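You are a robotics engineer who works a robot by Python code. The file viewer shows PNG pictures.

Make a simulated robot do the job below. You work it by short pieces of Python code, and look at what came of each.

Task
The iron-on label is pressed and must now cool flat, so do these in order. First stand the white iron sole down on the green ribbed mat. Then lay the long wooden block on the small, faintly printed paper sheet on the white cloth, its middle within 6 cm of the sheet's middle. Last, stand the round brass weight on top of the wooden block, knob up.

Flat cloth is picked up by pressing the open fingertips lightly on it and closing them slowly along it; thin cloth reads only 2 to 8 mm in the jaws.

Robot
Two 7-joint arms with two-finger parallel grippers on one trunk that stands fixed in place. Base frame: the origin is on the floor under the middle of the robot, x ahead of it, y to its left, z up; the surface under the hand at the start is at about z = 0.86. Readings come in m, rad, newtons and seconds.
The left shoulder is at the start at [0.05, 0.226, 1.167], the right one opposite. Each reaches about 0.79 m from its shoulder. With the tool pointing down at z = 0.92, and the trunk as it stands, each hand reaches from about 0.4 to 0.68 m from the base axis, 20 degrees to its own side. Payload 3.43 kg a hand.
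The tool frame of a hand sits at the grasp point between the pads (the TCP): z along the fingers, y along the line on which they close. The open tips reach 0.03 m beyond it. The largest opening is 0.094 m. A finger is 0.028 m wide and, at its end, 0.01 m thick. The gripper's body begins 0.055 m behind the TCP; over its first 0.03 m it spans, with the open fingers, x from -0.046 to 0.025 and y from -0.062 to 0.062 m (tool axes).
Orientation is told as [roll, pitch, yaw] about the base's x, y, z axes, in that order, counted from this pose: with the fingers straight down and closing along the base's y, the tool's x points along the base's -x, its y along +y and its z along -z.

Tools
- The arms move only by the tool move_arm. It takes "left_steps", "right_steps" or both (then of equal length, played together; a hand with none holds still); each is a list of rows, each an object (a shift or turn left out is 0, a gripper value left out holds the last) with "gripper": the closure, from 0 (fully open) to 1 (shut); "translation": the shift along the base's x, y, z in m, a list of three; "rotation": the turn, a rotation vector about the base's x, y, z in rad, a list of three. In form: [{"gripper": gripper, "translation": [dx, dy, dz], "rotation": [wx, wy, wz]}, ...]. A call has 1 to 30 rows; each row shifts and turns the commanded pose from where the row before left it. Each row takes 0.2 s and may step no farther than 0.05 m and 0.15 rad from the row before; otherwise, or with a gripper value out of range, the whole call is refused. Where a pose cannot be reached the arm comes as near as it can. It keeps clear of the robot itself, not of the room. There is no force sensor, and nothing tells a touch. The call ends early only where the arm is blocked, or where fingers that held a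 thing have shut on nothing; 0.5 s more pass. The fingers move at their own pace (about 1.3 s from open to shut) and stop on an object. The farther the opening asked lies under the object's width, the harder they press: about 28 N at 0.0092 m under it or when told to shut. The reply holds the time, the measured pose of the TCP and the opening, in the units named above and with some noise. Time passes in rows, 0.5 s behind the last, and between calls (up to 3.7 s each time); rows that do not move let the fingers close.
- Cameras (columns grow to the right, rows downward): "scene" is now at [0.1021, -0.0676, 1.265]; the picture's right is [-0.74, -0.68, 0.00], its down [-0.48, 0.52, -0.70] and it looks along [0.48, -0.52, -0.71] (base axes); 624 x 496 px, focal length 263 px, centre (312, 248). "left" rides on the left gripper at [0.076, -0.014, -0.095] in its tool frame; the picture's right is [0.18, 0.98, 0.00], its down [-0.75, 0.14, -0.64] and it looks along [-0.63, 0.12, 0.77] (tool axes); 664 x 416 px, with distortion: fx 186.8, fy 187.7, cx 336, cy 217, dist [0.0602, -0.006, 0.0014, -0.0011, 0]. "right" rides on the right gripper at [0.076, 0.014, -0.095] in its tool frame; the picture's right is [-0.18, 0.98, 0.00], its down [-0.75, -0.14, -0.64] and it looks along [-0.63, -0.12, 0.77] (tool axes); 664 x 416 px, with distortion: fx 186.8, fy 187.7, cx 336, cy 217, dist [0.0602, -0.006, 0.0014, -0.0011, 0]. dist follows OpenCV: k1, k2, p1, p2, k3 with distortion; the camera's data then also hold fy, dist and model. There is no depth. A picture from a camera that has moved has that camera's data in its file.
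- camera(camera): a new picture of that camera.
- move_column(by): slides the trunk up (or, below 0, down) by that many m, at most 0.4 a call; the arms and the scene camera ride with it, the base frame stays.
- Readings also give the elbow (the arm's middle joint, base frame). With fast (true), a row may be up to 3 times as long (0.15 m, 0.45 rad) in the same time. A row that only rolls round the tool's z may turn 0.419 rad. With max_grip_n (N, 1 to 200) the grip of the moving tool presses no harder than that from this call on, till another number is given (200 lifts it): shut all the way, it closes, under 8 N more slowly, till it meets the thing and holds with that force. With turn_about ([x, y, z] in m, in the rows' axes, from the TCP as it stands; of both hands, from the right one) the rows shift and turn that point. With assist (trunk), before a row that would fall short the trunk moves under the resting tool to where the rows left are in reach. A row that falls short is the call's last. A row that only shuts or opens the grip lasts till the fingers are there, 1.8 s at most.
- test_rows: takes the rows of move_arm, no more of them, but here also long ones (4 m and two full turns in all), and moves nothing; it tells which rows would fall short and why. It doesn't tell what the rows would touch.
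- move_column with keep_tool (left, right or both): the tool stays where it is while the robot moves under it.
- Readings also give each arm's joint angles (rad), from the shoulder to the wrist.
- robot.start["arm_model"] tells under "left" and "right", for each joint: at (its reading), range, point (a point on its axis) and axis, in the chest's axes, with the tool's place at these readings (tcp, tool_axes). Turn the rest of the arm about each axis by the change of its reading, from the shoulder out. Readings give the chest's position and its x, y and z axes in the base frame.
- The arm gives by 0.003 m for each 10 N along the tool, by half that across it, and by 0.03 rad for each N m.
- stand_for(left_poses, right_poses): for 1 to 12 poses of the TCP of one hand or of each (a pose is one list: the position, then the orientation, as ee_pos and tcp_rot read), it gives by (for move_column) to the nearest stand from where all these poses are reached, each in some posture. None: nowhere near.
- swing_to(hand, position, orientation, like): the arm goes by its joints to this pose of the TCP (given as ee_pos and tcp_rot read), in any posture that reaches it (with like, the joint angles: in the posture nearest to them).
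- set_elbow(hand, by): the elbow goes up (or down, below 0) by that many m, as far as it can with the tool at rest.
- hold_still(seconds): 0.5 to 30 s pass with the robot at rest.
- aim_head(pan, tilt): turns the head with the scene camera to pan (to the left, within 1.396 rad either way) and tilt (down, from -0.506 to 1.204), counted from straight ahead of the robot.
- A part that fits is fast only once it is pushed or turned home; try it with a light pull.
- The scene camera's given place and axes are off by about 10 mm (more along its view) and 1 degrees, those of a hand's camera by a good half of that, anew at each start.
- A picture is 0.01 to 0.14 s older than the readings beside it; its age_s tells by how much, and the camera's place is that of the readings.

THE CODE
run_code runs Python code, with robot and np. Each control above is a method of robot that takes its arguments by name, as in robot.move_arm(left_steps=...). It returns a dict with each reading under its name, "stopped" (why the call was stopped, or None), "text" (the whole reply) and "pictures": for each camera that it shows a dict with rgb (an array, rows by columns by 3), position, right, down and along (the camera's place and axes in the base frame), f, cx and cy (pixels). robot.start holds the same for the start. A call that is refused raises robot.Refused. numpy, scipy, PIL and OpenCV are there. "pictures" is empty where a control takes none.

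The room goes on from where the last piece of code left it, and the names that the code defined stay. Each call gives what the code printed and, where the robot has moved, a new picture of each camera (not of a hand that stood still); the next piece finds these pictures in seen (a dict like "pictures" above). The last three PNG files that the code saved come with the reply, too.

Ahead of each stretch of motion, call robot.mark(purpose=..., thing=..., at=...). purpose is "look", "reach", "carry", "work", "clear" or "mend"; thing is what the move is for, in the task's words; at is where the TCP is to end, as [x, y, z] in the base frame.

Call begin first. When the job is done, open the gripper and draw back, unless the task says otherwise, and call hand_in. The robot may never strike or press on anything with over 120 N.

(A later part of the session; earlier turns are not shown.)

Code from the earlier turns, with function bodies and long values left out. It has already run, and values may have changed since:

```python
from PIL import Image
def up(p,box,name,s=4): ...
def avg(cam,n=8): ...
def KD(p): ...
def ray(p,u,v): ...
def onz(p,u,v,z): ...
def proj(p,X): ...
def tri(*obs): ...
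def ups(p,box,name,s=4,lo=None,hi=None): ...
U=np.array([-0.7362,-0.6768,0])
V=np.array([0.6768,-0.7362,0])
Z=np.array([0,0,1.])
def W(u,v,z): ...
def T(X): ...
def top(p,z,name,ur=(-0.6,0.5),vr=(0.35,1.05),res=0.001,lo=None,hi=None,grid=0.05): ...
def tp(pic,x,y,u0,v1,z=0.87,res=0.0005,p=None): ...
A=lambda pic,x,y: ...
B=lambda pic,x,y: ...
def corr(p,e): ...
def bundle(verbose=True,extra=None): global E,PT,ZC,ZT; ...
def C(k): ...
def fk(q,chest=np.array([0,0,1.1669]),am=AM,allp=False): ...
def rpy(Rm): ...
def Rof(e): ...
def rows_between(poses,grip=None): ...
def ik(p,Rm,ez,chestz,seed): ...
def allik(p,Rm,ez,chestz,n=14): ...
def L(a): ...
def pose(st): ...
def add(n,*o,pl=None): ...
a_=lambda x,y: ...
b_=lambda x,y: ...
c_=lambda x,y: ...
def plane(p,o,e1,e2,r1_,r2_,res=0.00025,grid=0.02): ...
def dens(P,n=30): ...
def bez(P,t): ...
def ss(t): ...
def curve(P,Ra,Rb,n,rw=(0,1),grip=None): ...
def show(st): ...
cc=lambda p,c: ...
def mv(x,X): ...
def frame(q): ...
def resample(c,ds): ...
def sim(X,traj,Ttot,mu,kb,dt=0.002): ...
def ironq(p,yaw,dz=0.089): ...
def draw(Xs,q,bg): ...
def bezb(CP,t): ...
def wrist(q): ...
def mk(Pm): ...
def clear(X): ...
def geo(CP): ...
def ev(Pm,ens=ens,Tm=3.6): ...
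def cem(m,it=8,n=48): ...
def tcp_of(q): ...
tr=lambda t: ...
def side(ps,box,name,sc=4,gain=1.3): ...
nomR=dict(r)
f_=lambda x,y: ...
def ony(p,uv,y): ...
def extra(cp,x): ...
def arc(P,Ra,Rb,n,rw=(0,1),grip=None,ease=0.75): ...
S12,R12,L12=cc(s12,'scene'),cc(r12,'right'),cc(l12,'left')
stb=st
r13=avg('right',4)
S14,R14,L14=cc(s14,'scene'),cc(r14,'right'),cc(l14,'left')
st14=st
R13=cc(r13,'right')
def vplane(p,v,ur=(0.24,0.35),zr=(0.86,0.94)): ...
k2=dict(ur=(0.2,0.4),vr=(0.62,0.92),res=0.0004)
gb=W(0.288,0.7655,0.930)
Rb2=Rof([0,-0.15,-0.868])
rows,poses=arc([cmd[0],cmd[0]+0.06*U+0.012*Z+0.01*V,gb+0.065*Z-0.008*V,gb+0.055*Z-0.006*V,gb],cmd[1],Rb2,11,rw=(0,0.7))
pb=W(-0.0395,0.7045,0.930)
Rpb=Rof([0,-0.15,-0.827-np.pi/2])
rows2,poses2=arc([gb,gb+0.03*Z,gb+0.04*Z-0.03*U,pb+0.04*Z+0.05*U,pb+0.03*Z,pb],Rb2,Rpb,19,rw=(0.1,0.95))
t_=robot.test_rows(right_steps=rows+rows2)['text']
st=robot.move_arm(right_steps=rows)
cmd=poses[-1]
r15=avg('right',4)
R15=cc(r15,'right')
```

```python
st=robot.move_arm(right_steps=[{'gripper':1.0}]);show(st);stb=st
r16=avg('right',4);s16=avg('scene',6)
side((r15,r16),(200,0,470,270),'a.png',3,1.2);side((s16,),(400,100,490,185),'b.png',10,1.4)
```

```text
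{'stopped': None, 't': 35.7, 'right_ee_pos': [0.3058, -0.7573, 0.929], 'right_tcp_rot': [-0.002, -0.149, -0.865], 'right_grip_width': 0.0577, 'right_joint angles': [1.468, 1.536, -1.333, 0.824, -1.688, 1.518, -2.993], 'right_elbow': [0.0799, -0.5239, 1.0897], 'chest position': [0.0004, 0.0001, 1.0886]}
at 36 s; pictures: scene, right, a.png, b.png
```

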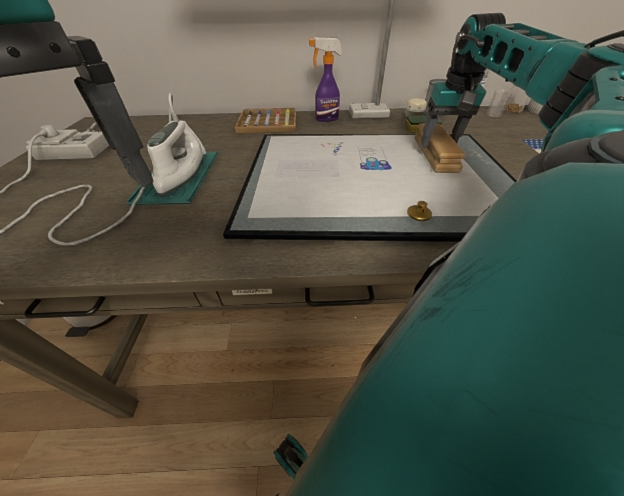

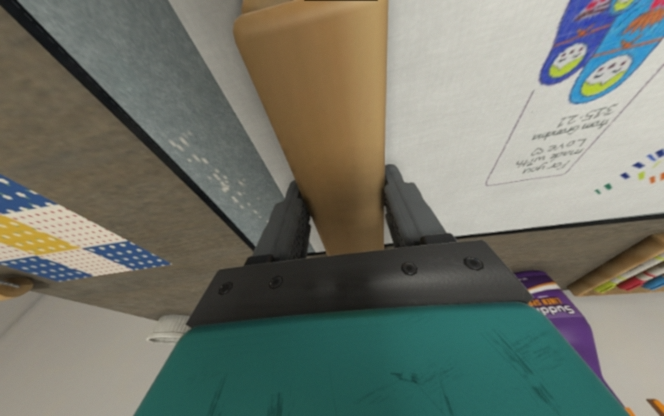

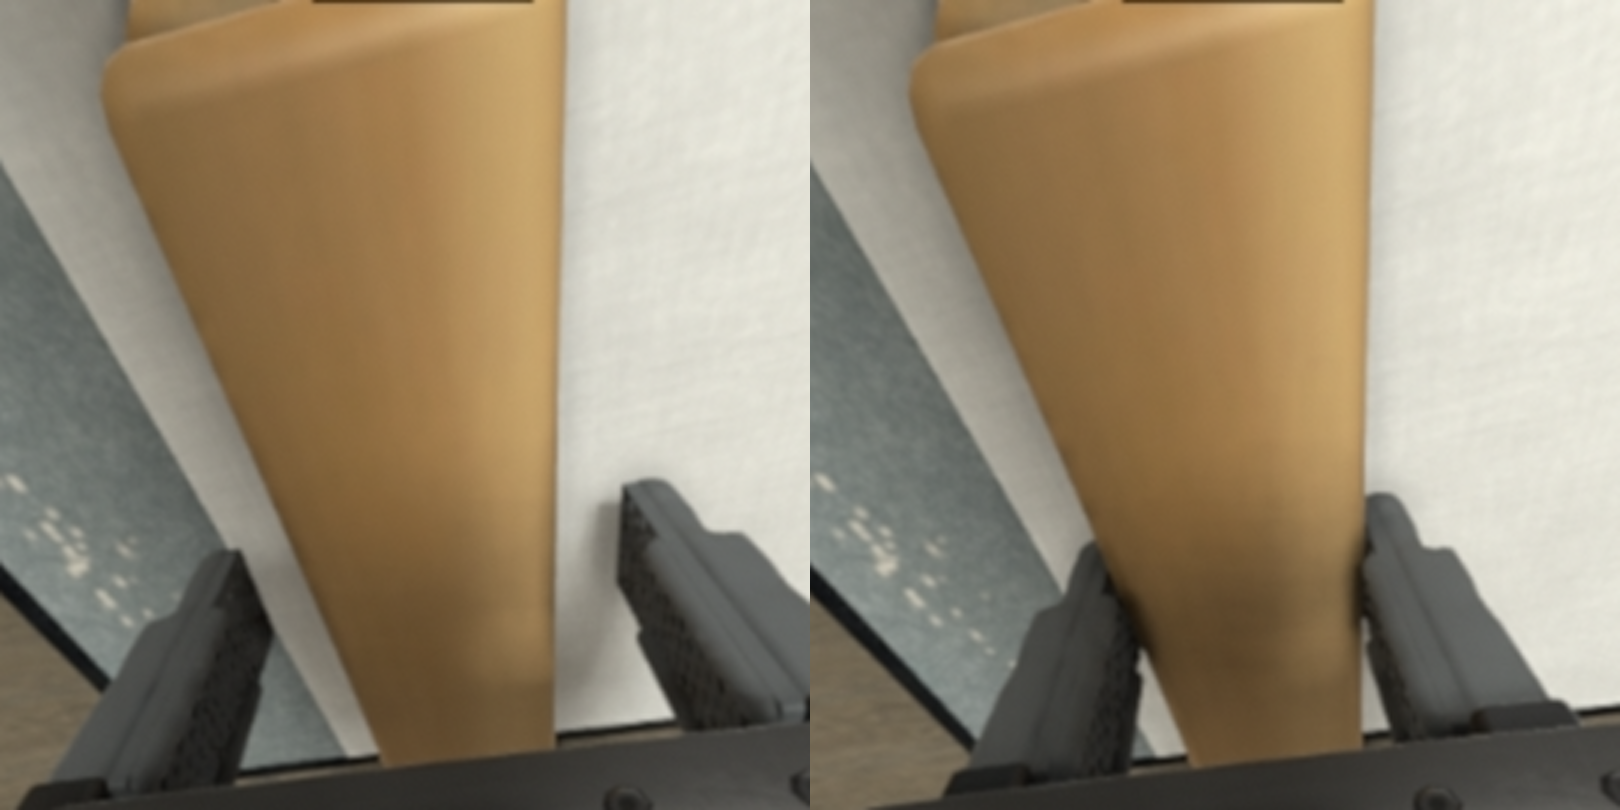

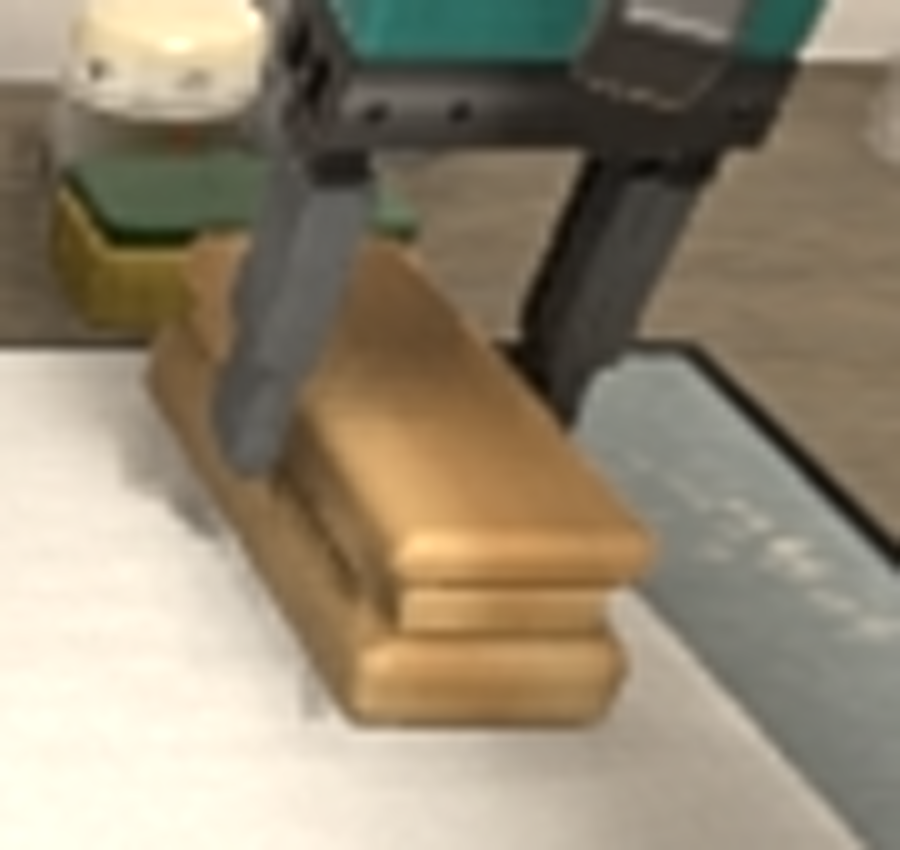

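```python
robot.mark(purpose='carry',thing='long wooden block',at=L(pb))
st=robot.move_arm(right_steps=[{'translation':[0,0,d_]} for d_ in (0.003,0.005,0.004)]);show(st);cmd=(cmd[0]+0.012*Z,cmd[1])
r17=avg('right',4);s17=avg('scene',6);r18=avg('right',4)
side((r16,r17,r18),(200,0,470,270),'a.png',2.2,1.2);side((s16,s17),(400,100,490,185),'b.png',9,1.4)
```

```text
{'stopped': None, 't': 36.7, 'right_ee_pos': [0.3064, -0.7592, 0.9419], 'right_tcp_rot': [-0.001, -0.15, -0.868], 'right_grip_width': 0.0577, 'right_joint angles': [1.499, 1.522, -1.302, 0.805, -1.733, 1.562, -3.005], 'right_elbow': [0.0838, -0.5284, 1.0914], 'chest position': [0.0005, -0.0002, 1.0886]}
at 37 s; pictures: scene, right, a.png, b.png
```

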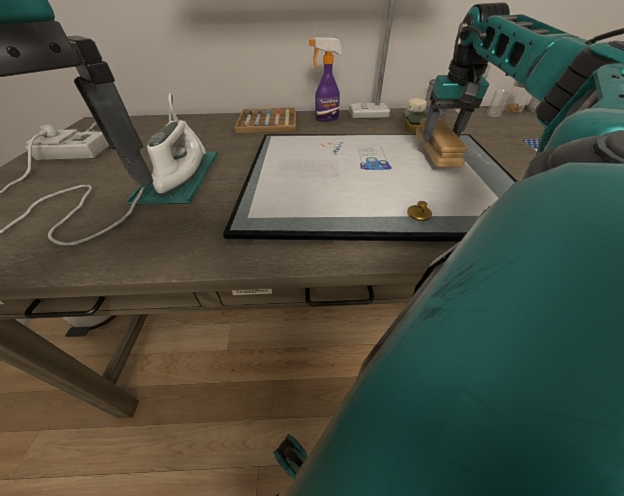

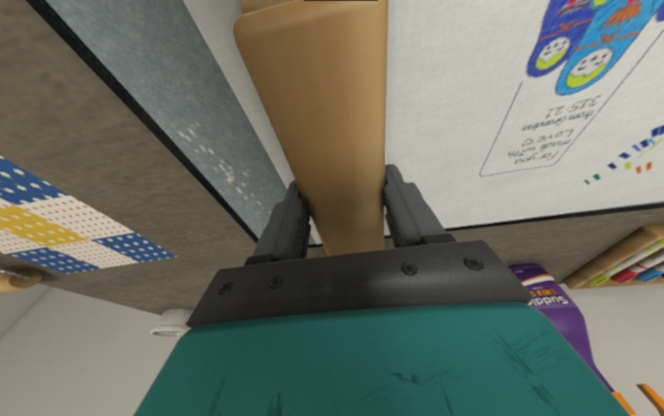

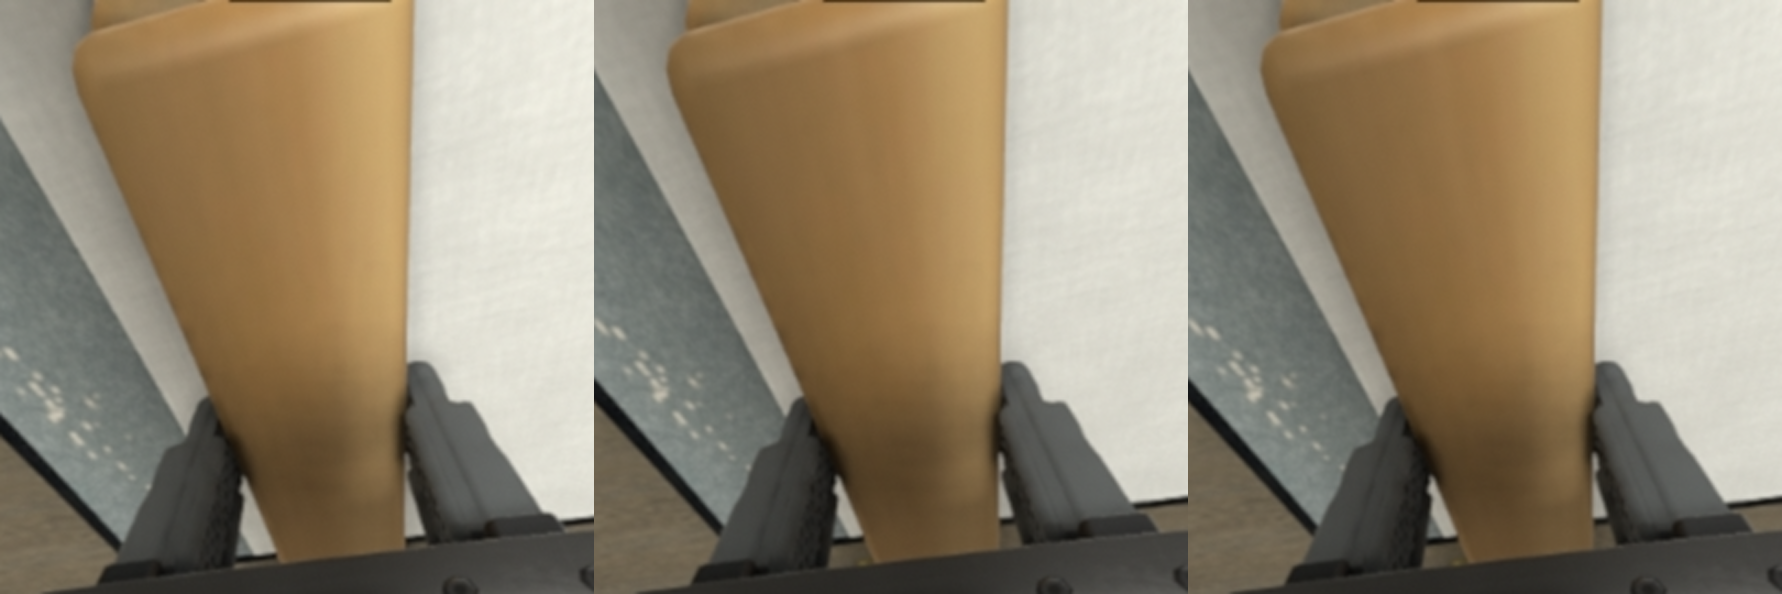

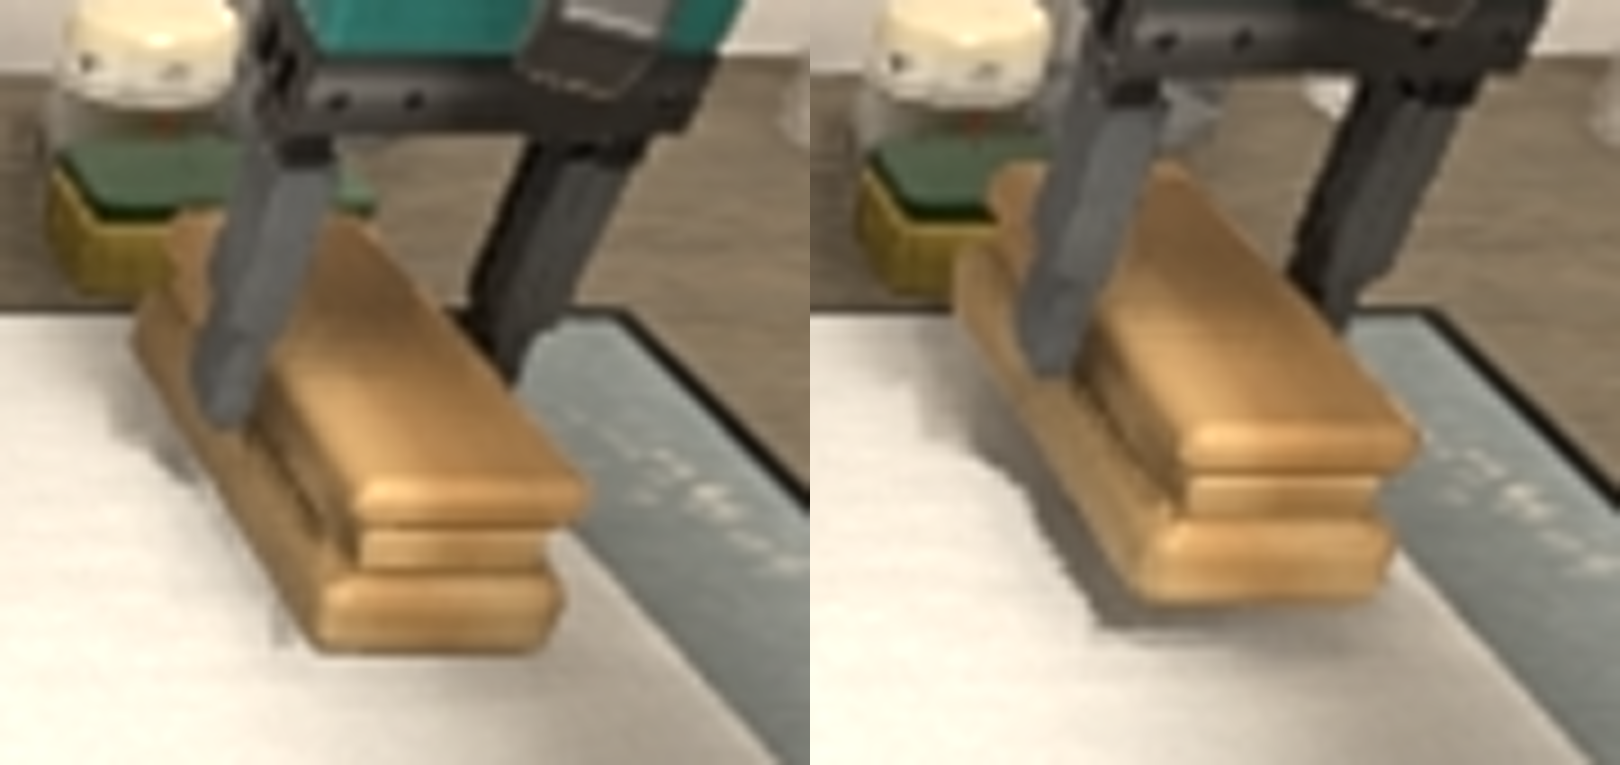

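```python
p0=cmd[0]
rows2,poses2=arc([p0,p0+0.018*Z-0.02*U-0.005*V,pb+0.035*Z+0.04*U,pb+0.028*Z,pb+0.010*Z],cmd[1],Rpb,19,rw=(0.0,0.93))
t_=robot.test_rows(right_steps=rows2)['text'];print(t_)
assert 'every row' in t_
st=robot.move_arm(right_steps=rows2);show(st);cmd=poses2[-1];print(cmd[0],T(st['right_ee_pos']))
s19=avg('scene');r19=avg('right',4);l19=avg('left');S19,R19,L19=cc(s19,'scene'),cc(r19,'right'),cc(l19,'left')
side((r18,r19),(170,0,500,270),'b.png',2.2,1.0)
ups(s19,(230,80,450,240),'a.png',6)
```

```text
len 0.341 max step 0.0246 0.1124
every row is in reach
{'stopped': None, 't': 40.8, 'right_ee_pos': [0.5065, -0.4909, 0.9416], 'right_tcp_rot': [0.003, -0.151, -2.396], 'right_grip_width': 0.0577, 'right_joint angles': [1.517, 0.979, -1.323, 1.045, -1.801, 1.843, -0.714], 'right_elbow': [0.2306, -0.4681, 1.0848], 'chest position': [0.0007, -0.0002, 1.0891]}
[ 0.5059 -0.4919  0.94  ] [-0.0406  0.7042  0.9416]
at 41 s; pictures: scene, right, b.png, a.png
```

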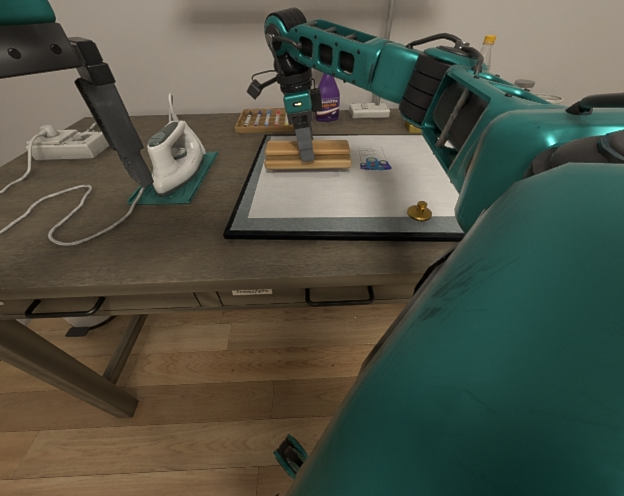

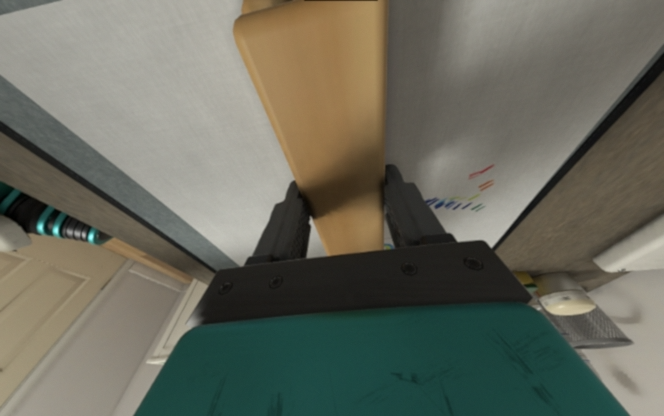

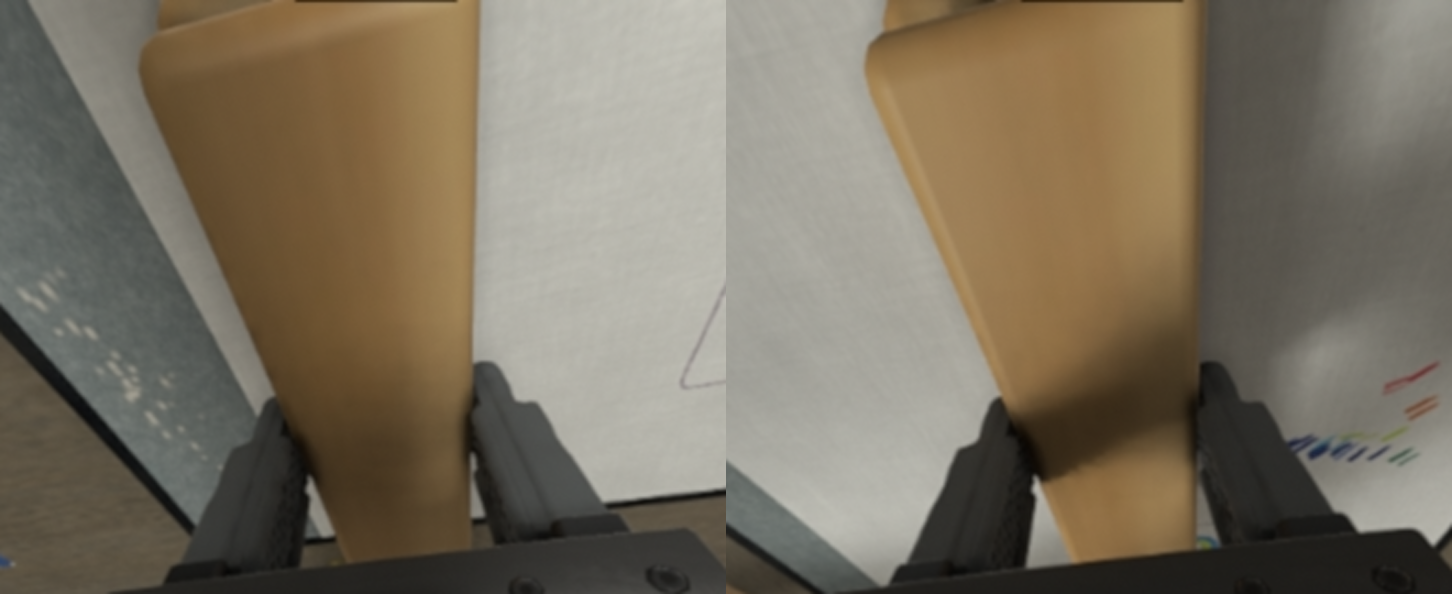

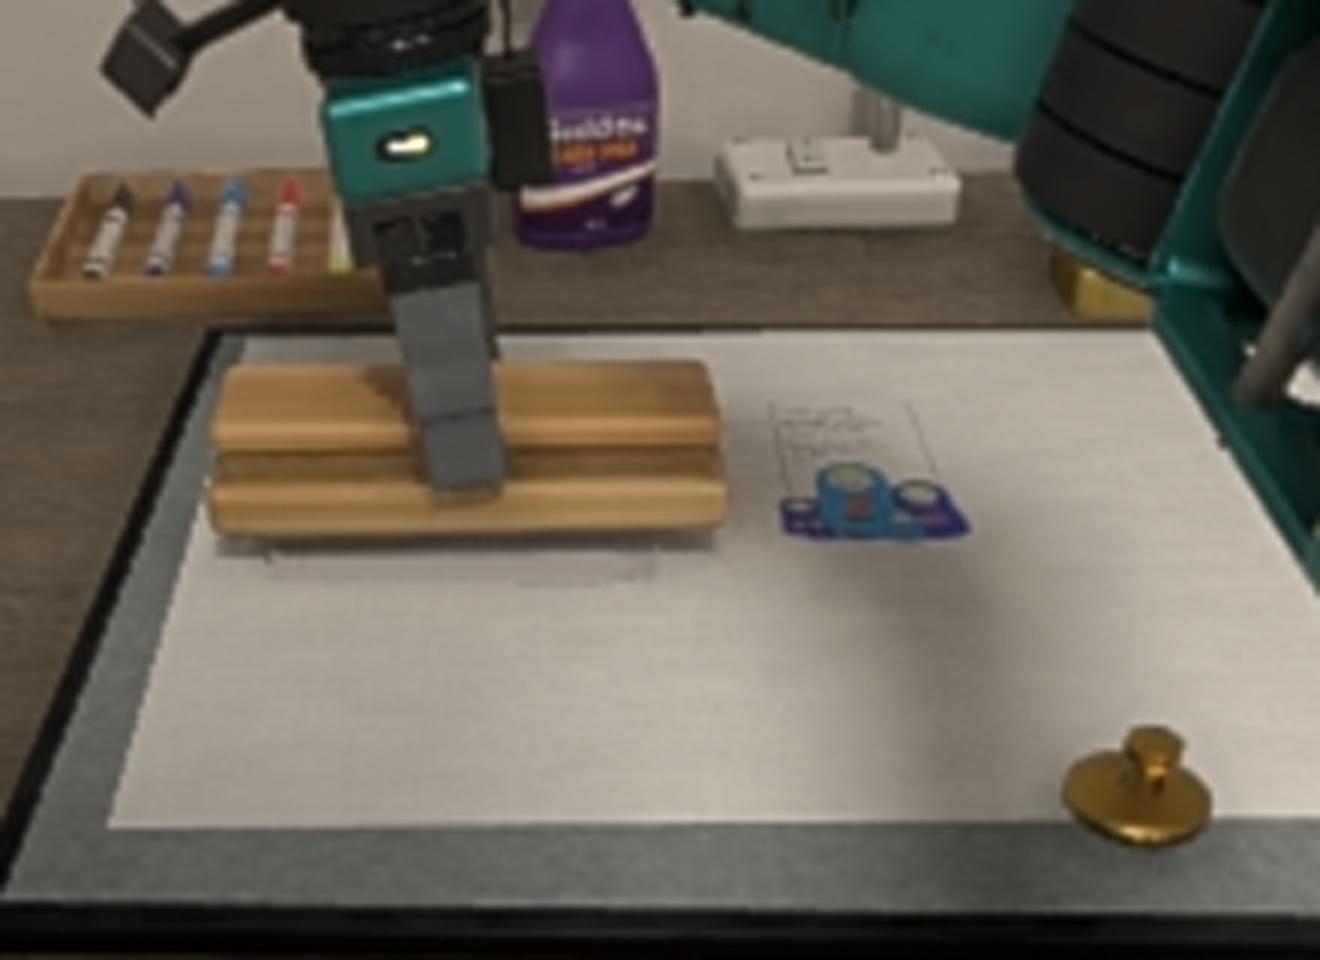

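```python
st=robot.move_arm(right_steps=[{'translation':[0,0,-d_]} for d_ in (0.004,0.005,0.003,0.001)]);show(st);cmd=(cmd[0]-0.013*Z,cmd[1]);print(cmd[0])
s20=avg('scene');r20=avg('right',4);S20=cc(s20,'scene')
side((r19,r20),(170,0,500,270),'b.png',2.2,1.0)
wc=PT['wdisc']*[1,1,0]
ims=[]
for p in (C('s0'),S12,S20,C('r0')):
    d=wc-p['position'];d[2]=0;d/=np.linalg.norm(d);e=np.cross(d,Z)
    ims.append(np.vstack([plane(p,wc,e,Z,(-0.04,0.04),(0.85,0.93),res=0.0002,grid=0.01)[:400,:400],plane(p,wc+0.88*Z,U,V,(-0.04,0.04),(-0.04,0.04),res=0.0002,grid=0.01)[:400,:400]]))
Image.fromarray(np.hstack(ims)).save('a.png');ups(s20,(230,80,450,240),'c.png',5)
```

```text
{'stopped': None, 't': 42.1, 'right_ee_pos': [0.5066, -0.4908, 0.9295], 'right_tcp_rot': [0.003, -0.151, -2.396], 'right_grip_width': 0.0577, 'right_joint angles': [1.494, 0.979, -1.326, 1.047, -1.799, 1.819, -0.71], 'right_elbow': [0.2347, -0.4676, 1.083], 'chest position': [0.0003, 0.0001, 1.0892]}
[ 0.5059 -0.4919  0.927 ]
at 42 s; pictures: scene, right, b.png, a.png, c.png
```

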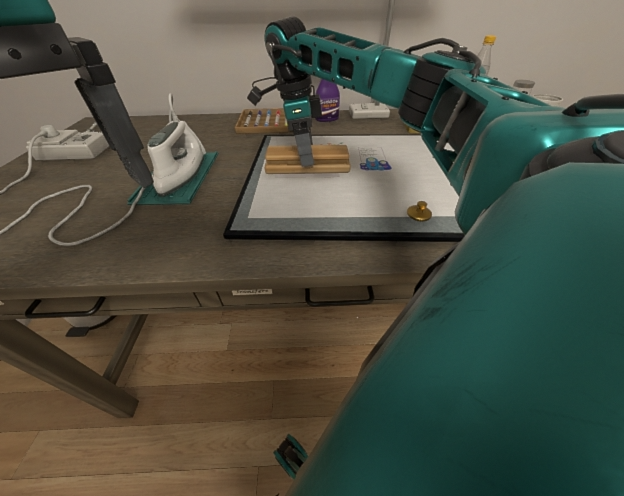

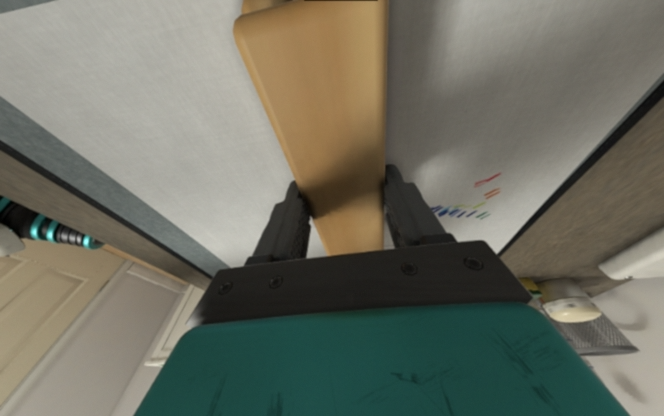

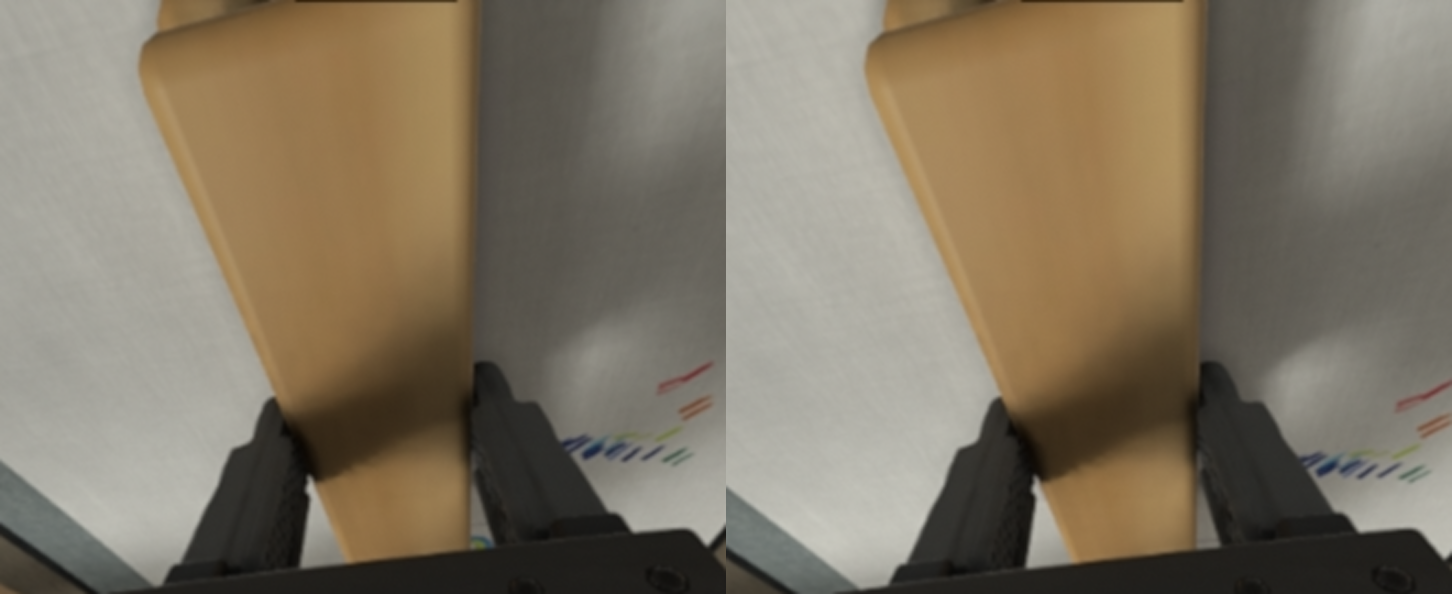

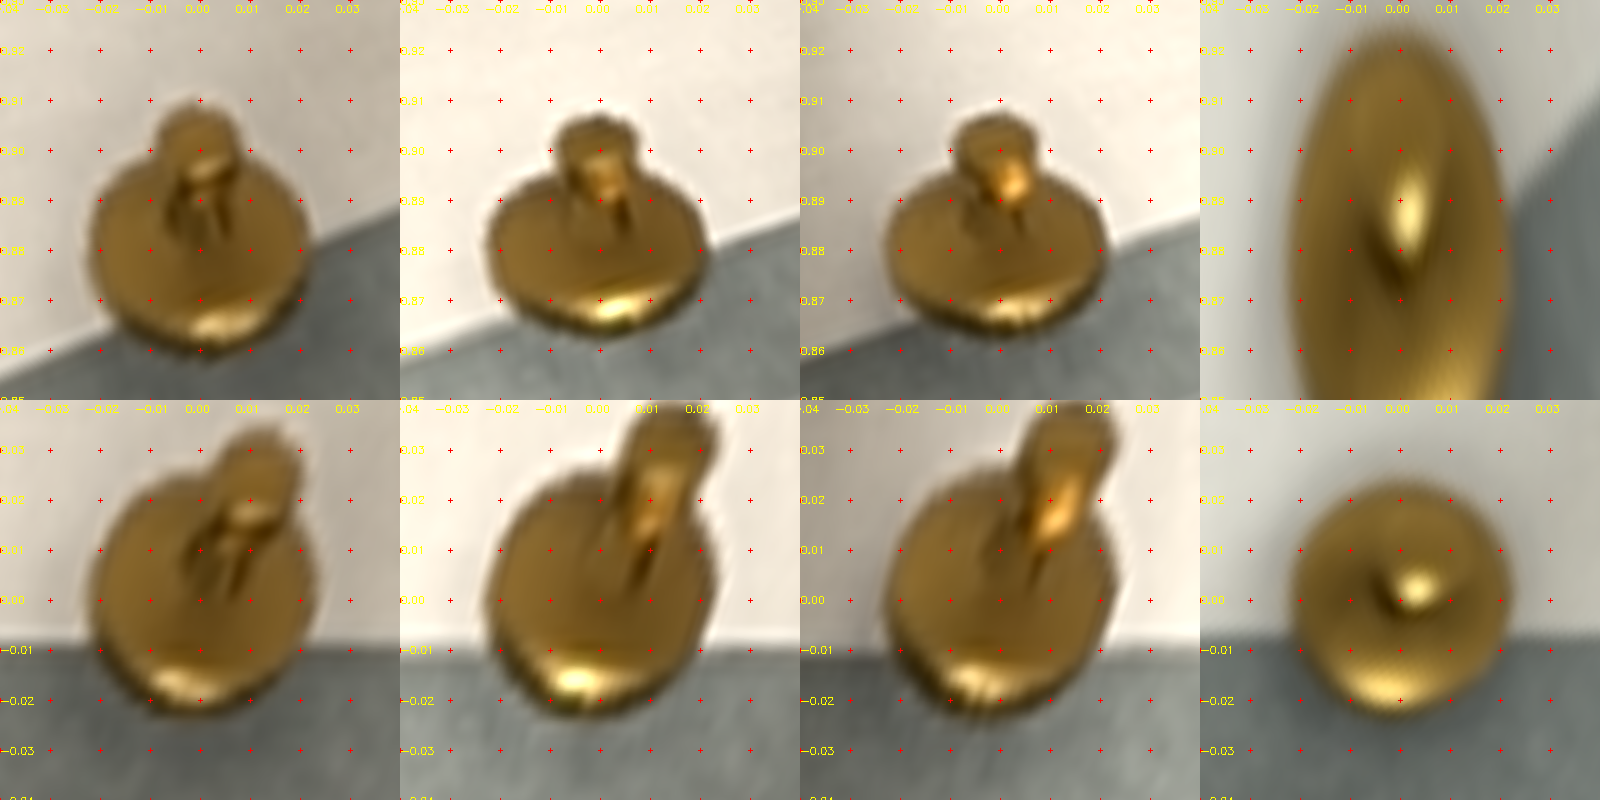

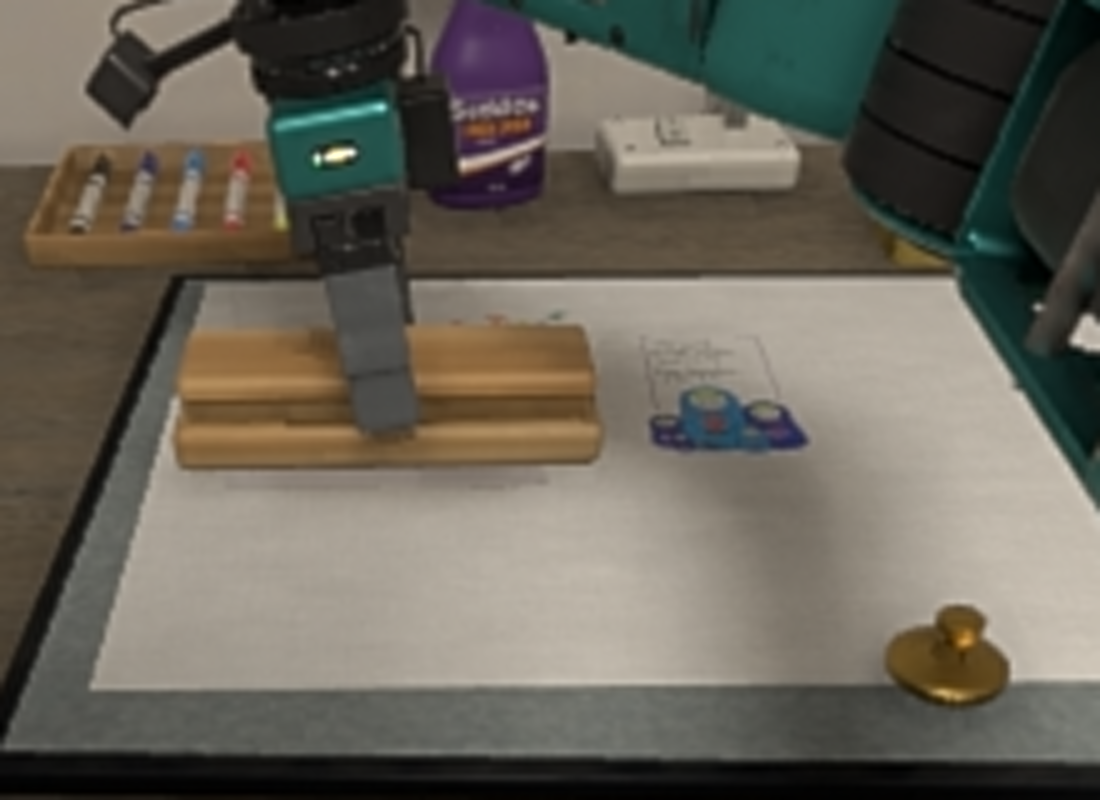

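```python
gw=W(0.176,0.516,0.915);Rw=Rof([0,0,-0.827-np.pi/2]);prew=gw+0.035*Z
p0=cmd[0]
rows,poses=arc([p0,p0+0.06*Z-0.008*U,p0+0.085*Z-0.008*U,prew+0.06*Z-0.03*U+0.03*V,prew+0.035*Z,prew],cmd[1],Rw,13,rw=(0.2,0.9),grip=(0.12,0.45,0.35,0.9))
for p,Rm in poses[:6]: print(T(p)-T(p0))
t_=robot.test_rows(right_steps=rows+[{'translation':[0,0,-0.035]}])['text'];print(t_)
assert 'every row' in t_
robot.mark(purpose='clear',thing='long wooden block',at=L(p0))
st=robot.move_arm(right_steps=[{'gripper':0.12}]);show(st)
robot.mark(purpose='reach',thing='round brass weight',at=L(gw))
st=robot.move_arm(right_steps=rows);show(st);cmd=poses[-1];print(cmd[0],T(st['right_ee_pos']));st21=st
s21=avg('scene');r21=avg('right');l21=avg('left');S21,R21,L21=cc(s21,'scene'),cc(r21,'right'),cc(l21,'left')
ims=[]
for p in (S21,R21):
    d=wc-p['position'];d[2]=0;d/=np.linalg.norm(d);e=np.cross(d,Z)
    ims.append(np.vstack([plane(p,wc,e,Z,(-0.04,0.04),(0.85,0.93),res=0.0002,grid=0.01)[:400,:400],plane(p,wc+0.88*Z,U,V,(-0.04,0.04),(-0.04,0.04),res=0.0002,grid=0.01)[:400,:400]]))
Image.fromarray(np.hstack(ims)).save('a.png');print(T(wc))
k3=dict(ur=(-0.2,0.12),vr=(0.6,0.8),res=0.0004)
Image.fromarray(np.vstack([np.hstack([top(S21,z,None,**k3),top(L21,z,None,**k3)]) for z in (0.876,0.922)])).save('b.png')
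```

```text
len 0.349 max step 0.0368 0.0213
[0. 0. 0.]
[-0.0013 -0.0001  0.011 ]
[-0.0012 -0.002   0.0298]
[ 0.0092 -0.0122  0.05  ]
[ 0.0301 -0.0304  0.0622]
[ 0.0555 -0.052   0.0686]
every row is in reach
{'stopped': None, 't': 42.8, 'right_ee_pos': [0.5077, -0.4906, 0.9266], 'right_tcp_rot': [-0.004, -0.151, -2.394], 'right_grip_width': 0.0828, 'right_joint angles': [1.489, 0.977, -1.326, 1.04, -1.796, 1.817, -0.716], 'right_elbow': [0.2362, -0.4653, 1.0783], 'chest position': [0.0004, 0.0001, 1.0891]}
{'stopped': None, 't': 46.0, 'right_ee_pos': [0.2202, -0.4953, 0.9517], 'right_tcp_rot': [-0.005, -0.001, -2.391], 'right_grip_width': 0.0515, 'right_joint angles': [1.567, 2.039, -1.382, 2.129, -1.466, 1.73, -0.649], 'right_elbow': [-0.0698, -0.5043, 1.0932], 'chest position': [0.0004, 0.0001, 1.0884]}
[ 0.2197 -0.499   0.95  ] [0.1731 0.5137 0.9517]
[0.1758 0.5151 0.    ]
at 46 s; pictures: scene, right, a.png, b.png
```

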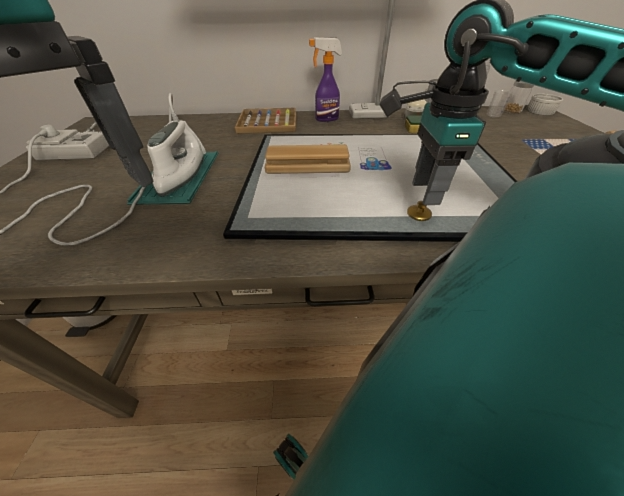

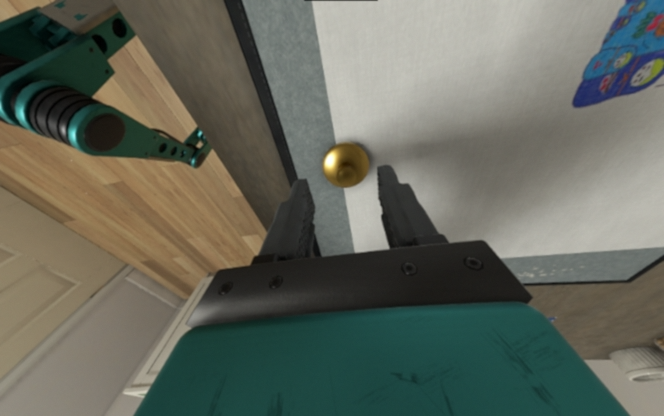

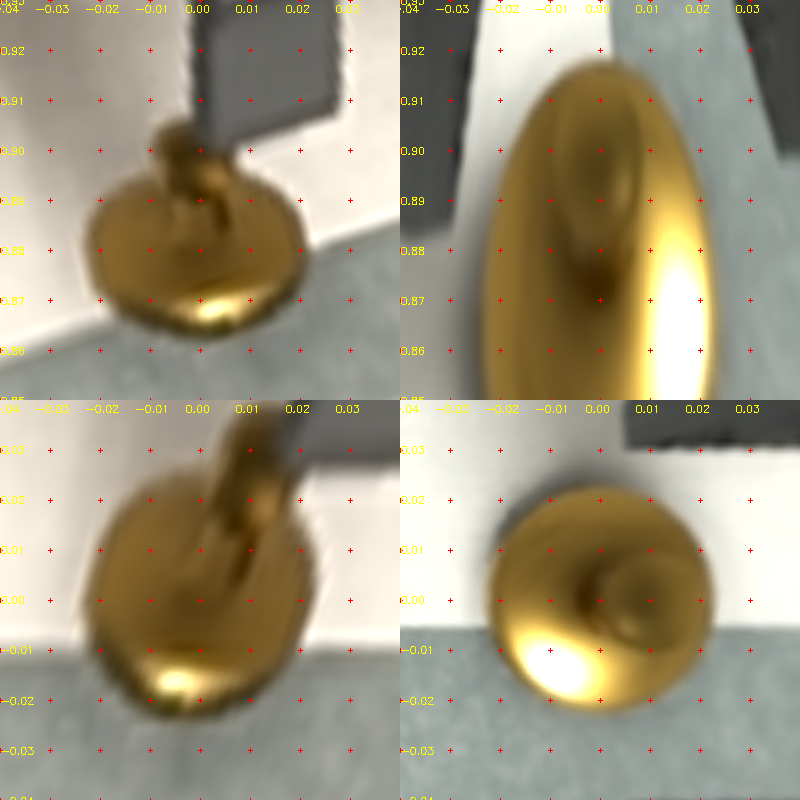

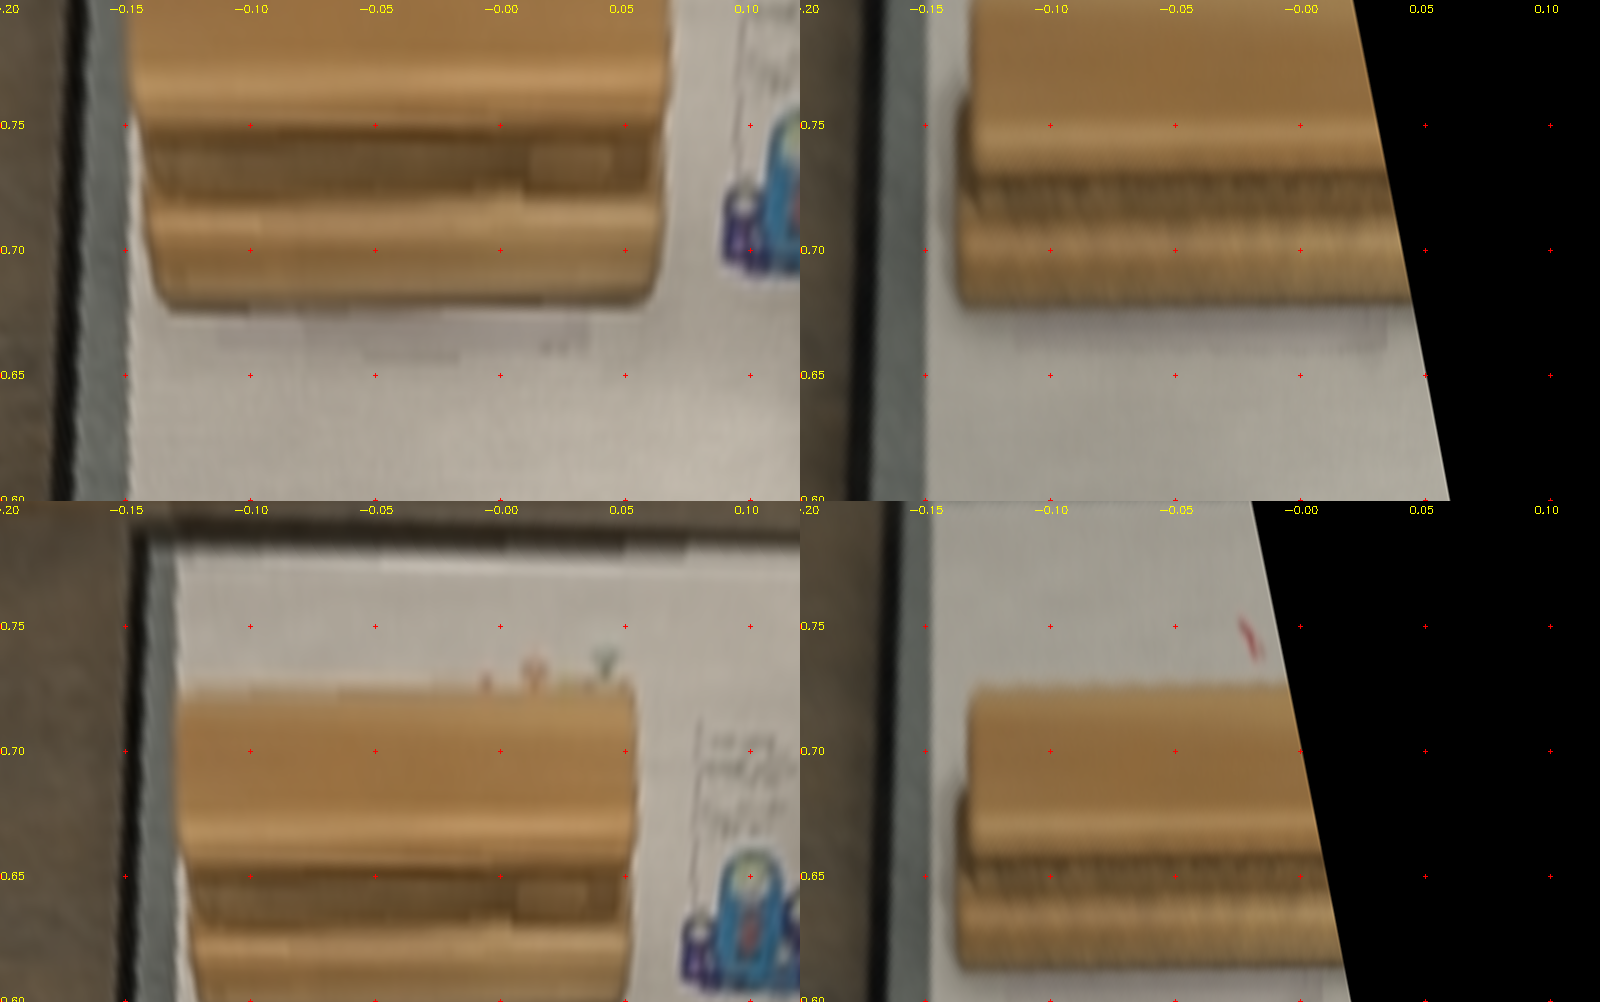

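```python
p1=cmd[0]+W(0.0018,0.001,-0.0365)
rows,poses=arc([cmd[0],p1+0.015*Z,p1],Rw,Rw,4,grip=(0.45,0.58,0,1))
st=robot.move_arm(right_steps=rows);show(st);cmd=poses[-1];t_=T(st['right_ee_pos']);print(T(cmd[0]),t_)
if abs(t_[0]-0.1758)<0.003 and abs(t_[1]-0.5155)<0.003 and 0.912<t_[2]<0.9165:
    st=robot.move_arm(right_steps=[{'gripper':1.0}]);show(st)
stw=st;r22=avg('right',4);s22=avg('scene',6)
side((r22,),(270,110,420,270),'a.png',6,1.3);side((s22,),(385,160,465,235),'b.png',10,1.3)
```

```text
len 0.037 max step 0.0117 0.0
{'stopped': None, 't': 47.1, 'right_ee_pos': [0.2209, -0.4988, 0.9138], 'right_tcp_rot': [-0.007, 0.0, -2.394], 'right_grip_width': 0.0395, 'right_joint angles': [1.524, 2.053, -1.489, 2.133, -1.527, 1.597, -0.667], 'right_elbow': [-0.0706, -0.5049, 1.0993], 'chest position': [0.0004, 0.0001, 1.0885]}
[0.1778 0.517  0.9135] [0.175  0.5167 0.9138]
{'stopped': None, 't': 48.1, 'right_ee_pos': [0.2208, -0.4988, 0.9138], 'right_tcp_rot': [-0.007, 0.0, -2.394], 'right_grip_width': 0.0169, 'right_joint angles': [1.524, 2.053, -1.489, 2.133, -1.527, 1.597, -0.667], 'right_elbow': [-0.0706, -0.5049, 1.0993], 'chest position': [0.0004, 0.0001, 1.0884]}
at 48 s; pictures: scene, right, a.png, b.png
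```

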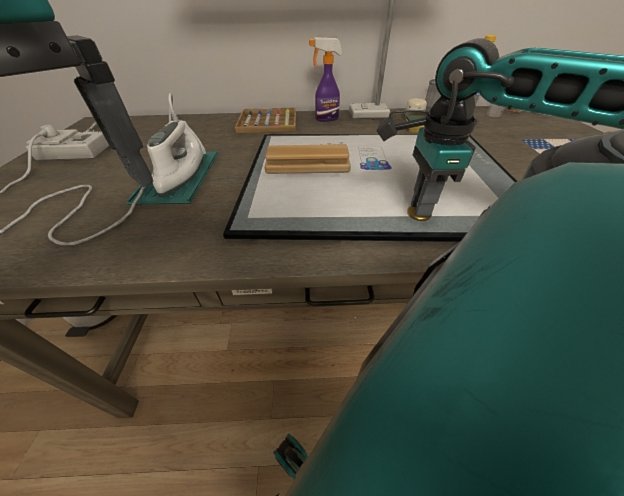

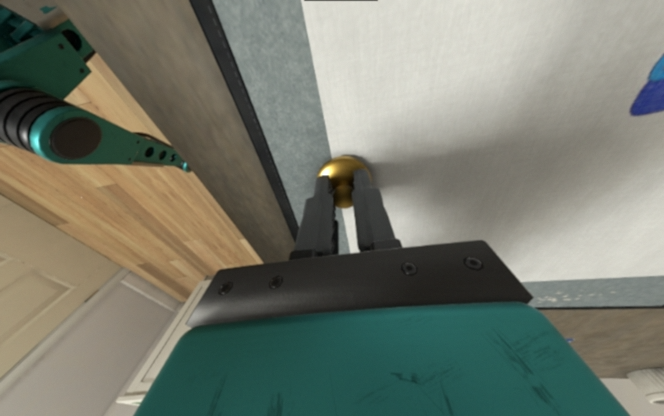

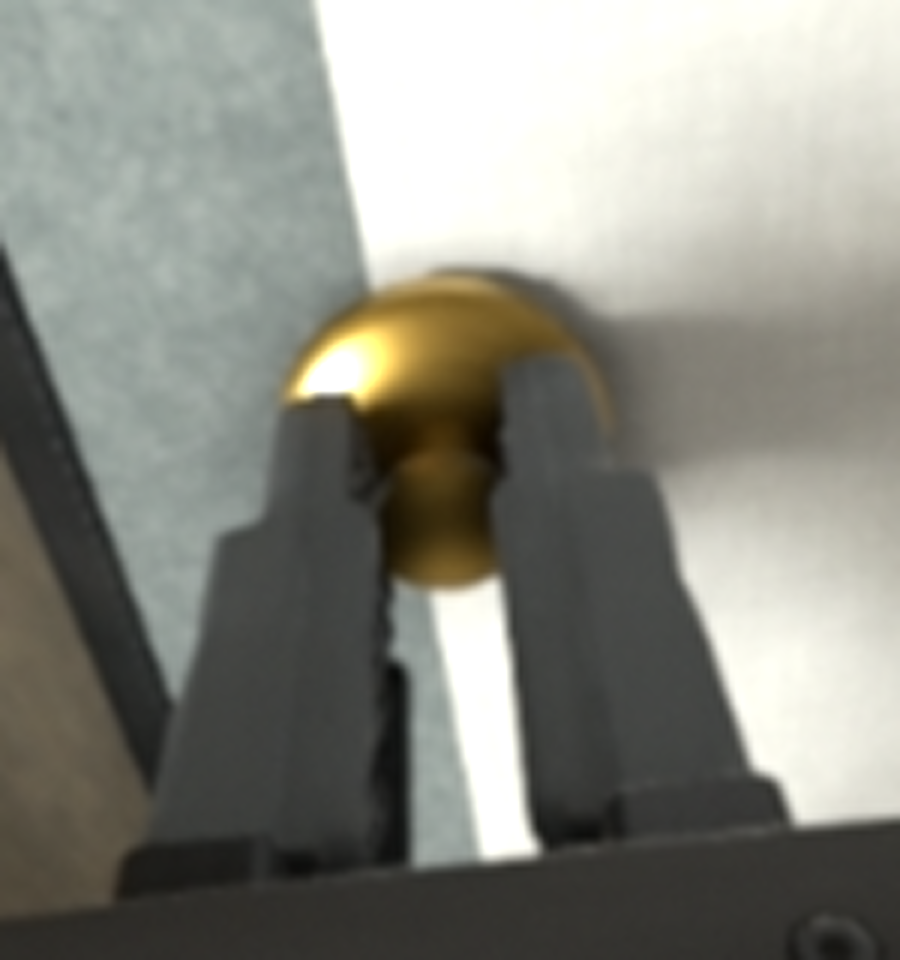

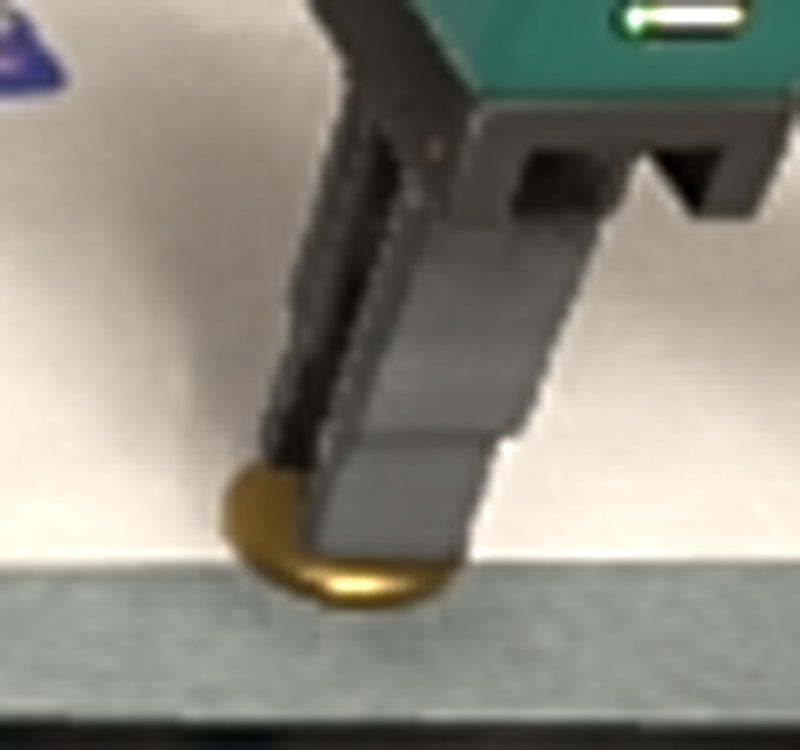

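```python
pn=corr(nomR,E['right'])
def onx(uv,x): o,d=ray(pn,*uv);return o+d*(x-o[0])/d[0]
h_=lambda x,y:(270+x/6,110+y/6)
for nm,uv,x in [('tip',(502,365),0.012),('pad end',(492,478),0.013),('outer step',(655,472),0.014),('knob low near edge',(440,452),0.0085),('knob far top edge',(447,588),-0.008)]: print(nm,onx(h_(*uv),x))
pw=W(-0.0375,0.7045,0.9138+0.0445)
robot.mark(purpose='carry',thing='round brass weight',at=L(pw))
st=robot.move_arm(right_steps=[{'translation':[0,0,d_]} for d_ in (0.003,0.005,0.004)]);show(st);cmd=(cmd[0]+0.012*Z,cmd[1])
r23=avg('right',4);s23=avg('scene',6);r24=avg('right',4)
side((r22,r24),(300,135,400,225),'a.png',8,1.3);side((s22,s23),(385,160,465,235),'b.png',10,1.3)
```

```text
tip [0.012  0.0092 0.0317]
pad end [0.013  0.0065 0.004 ]
outer step [ 0.014   0.0228 -0.0011]
knob low near edge [0.0085 0.0005 0.0189]
knob far top edge [-0.008  -0.0013  0.0139]
{'stopped': None, 't': 49.2, 'right_ee_pos': [0.2199, -0.4981, 0.9257], 'right_tcp_rot': [-0.007, 0.0, -2.394], 'right_grip_width': 0.0168, 'right_joint angles': [1.527, 2.049, -1.447, 2.129, -1.504, 1.635, -0.665], 'right_elbow': [-0.0709, -0.5034, 1.0956], 'chest position': [0.0004, 0.0, 1.0884]}
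at 49 s; pictures: scene, right, a.png, b.png
```

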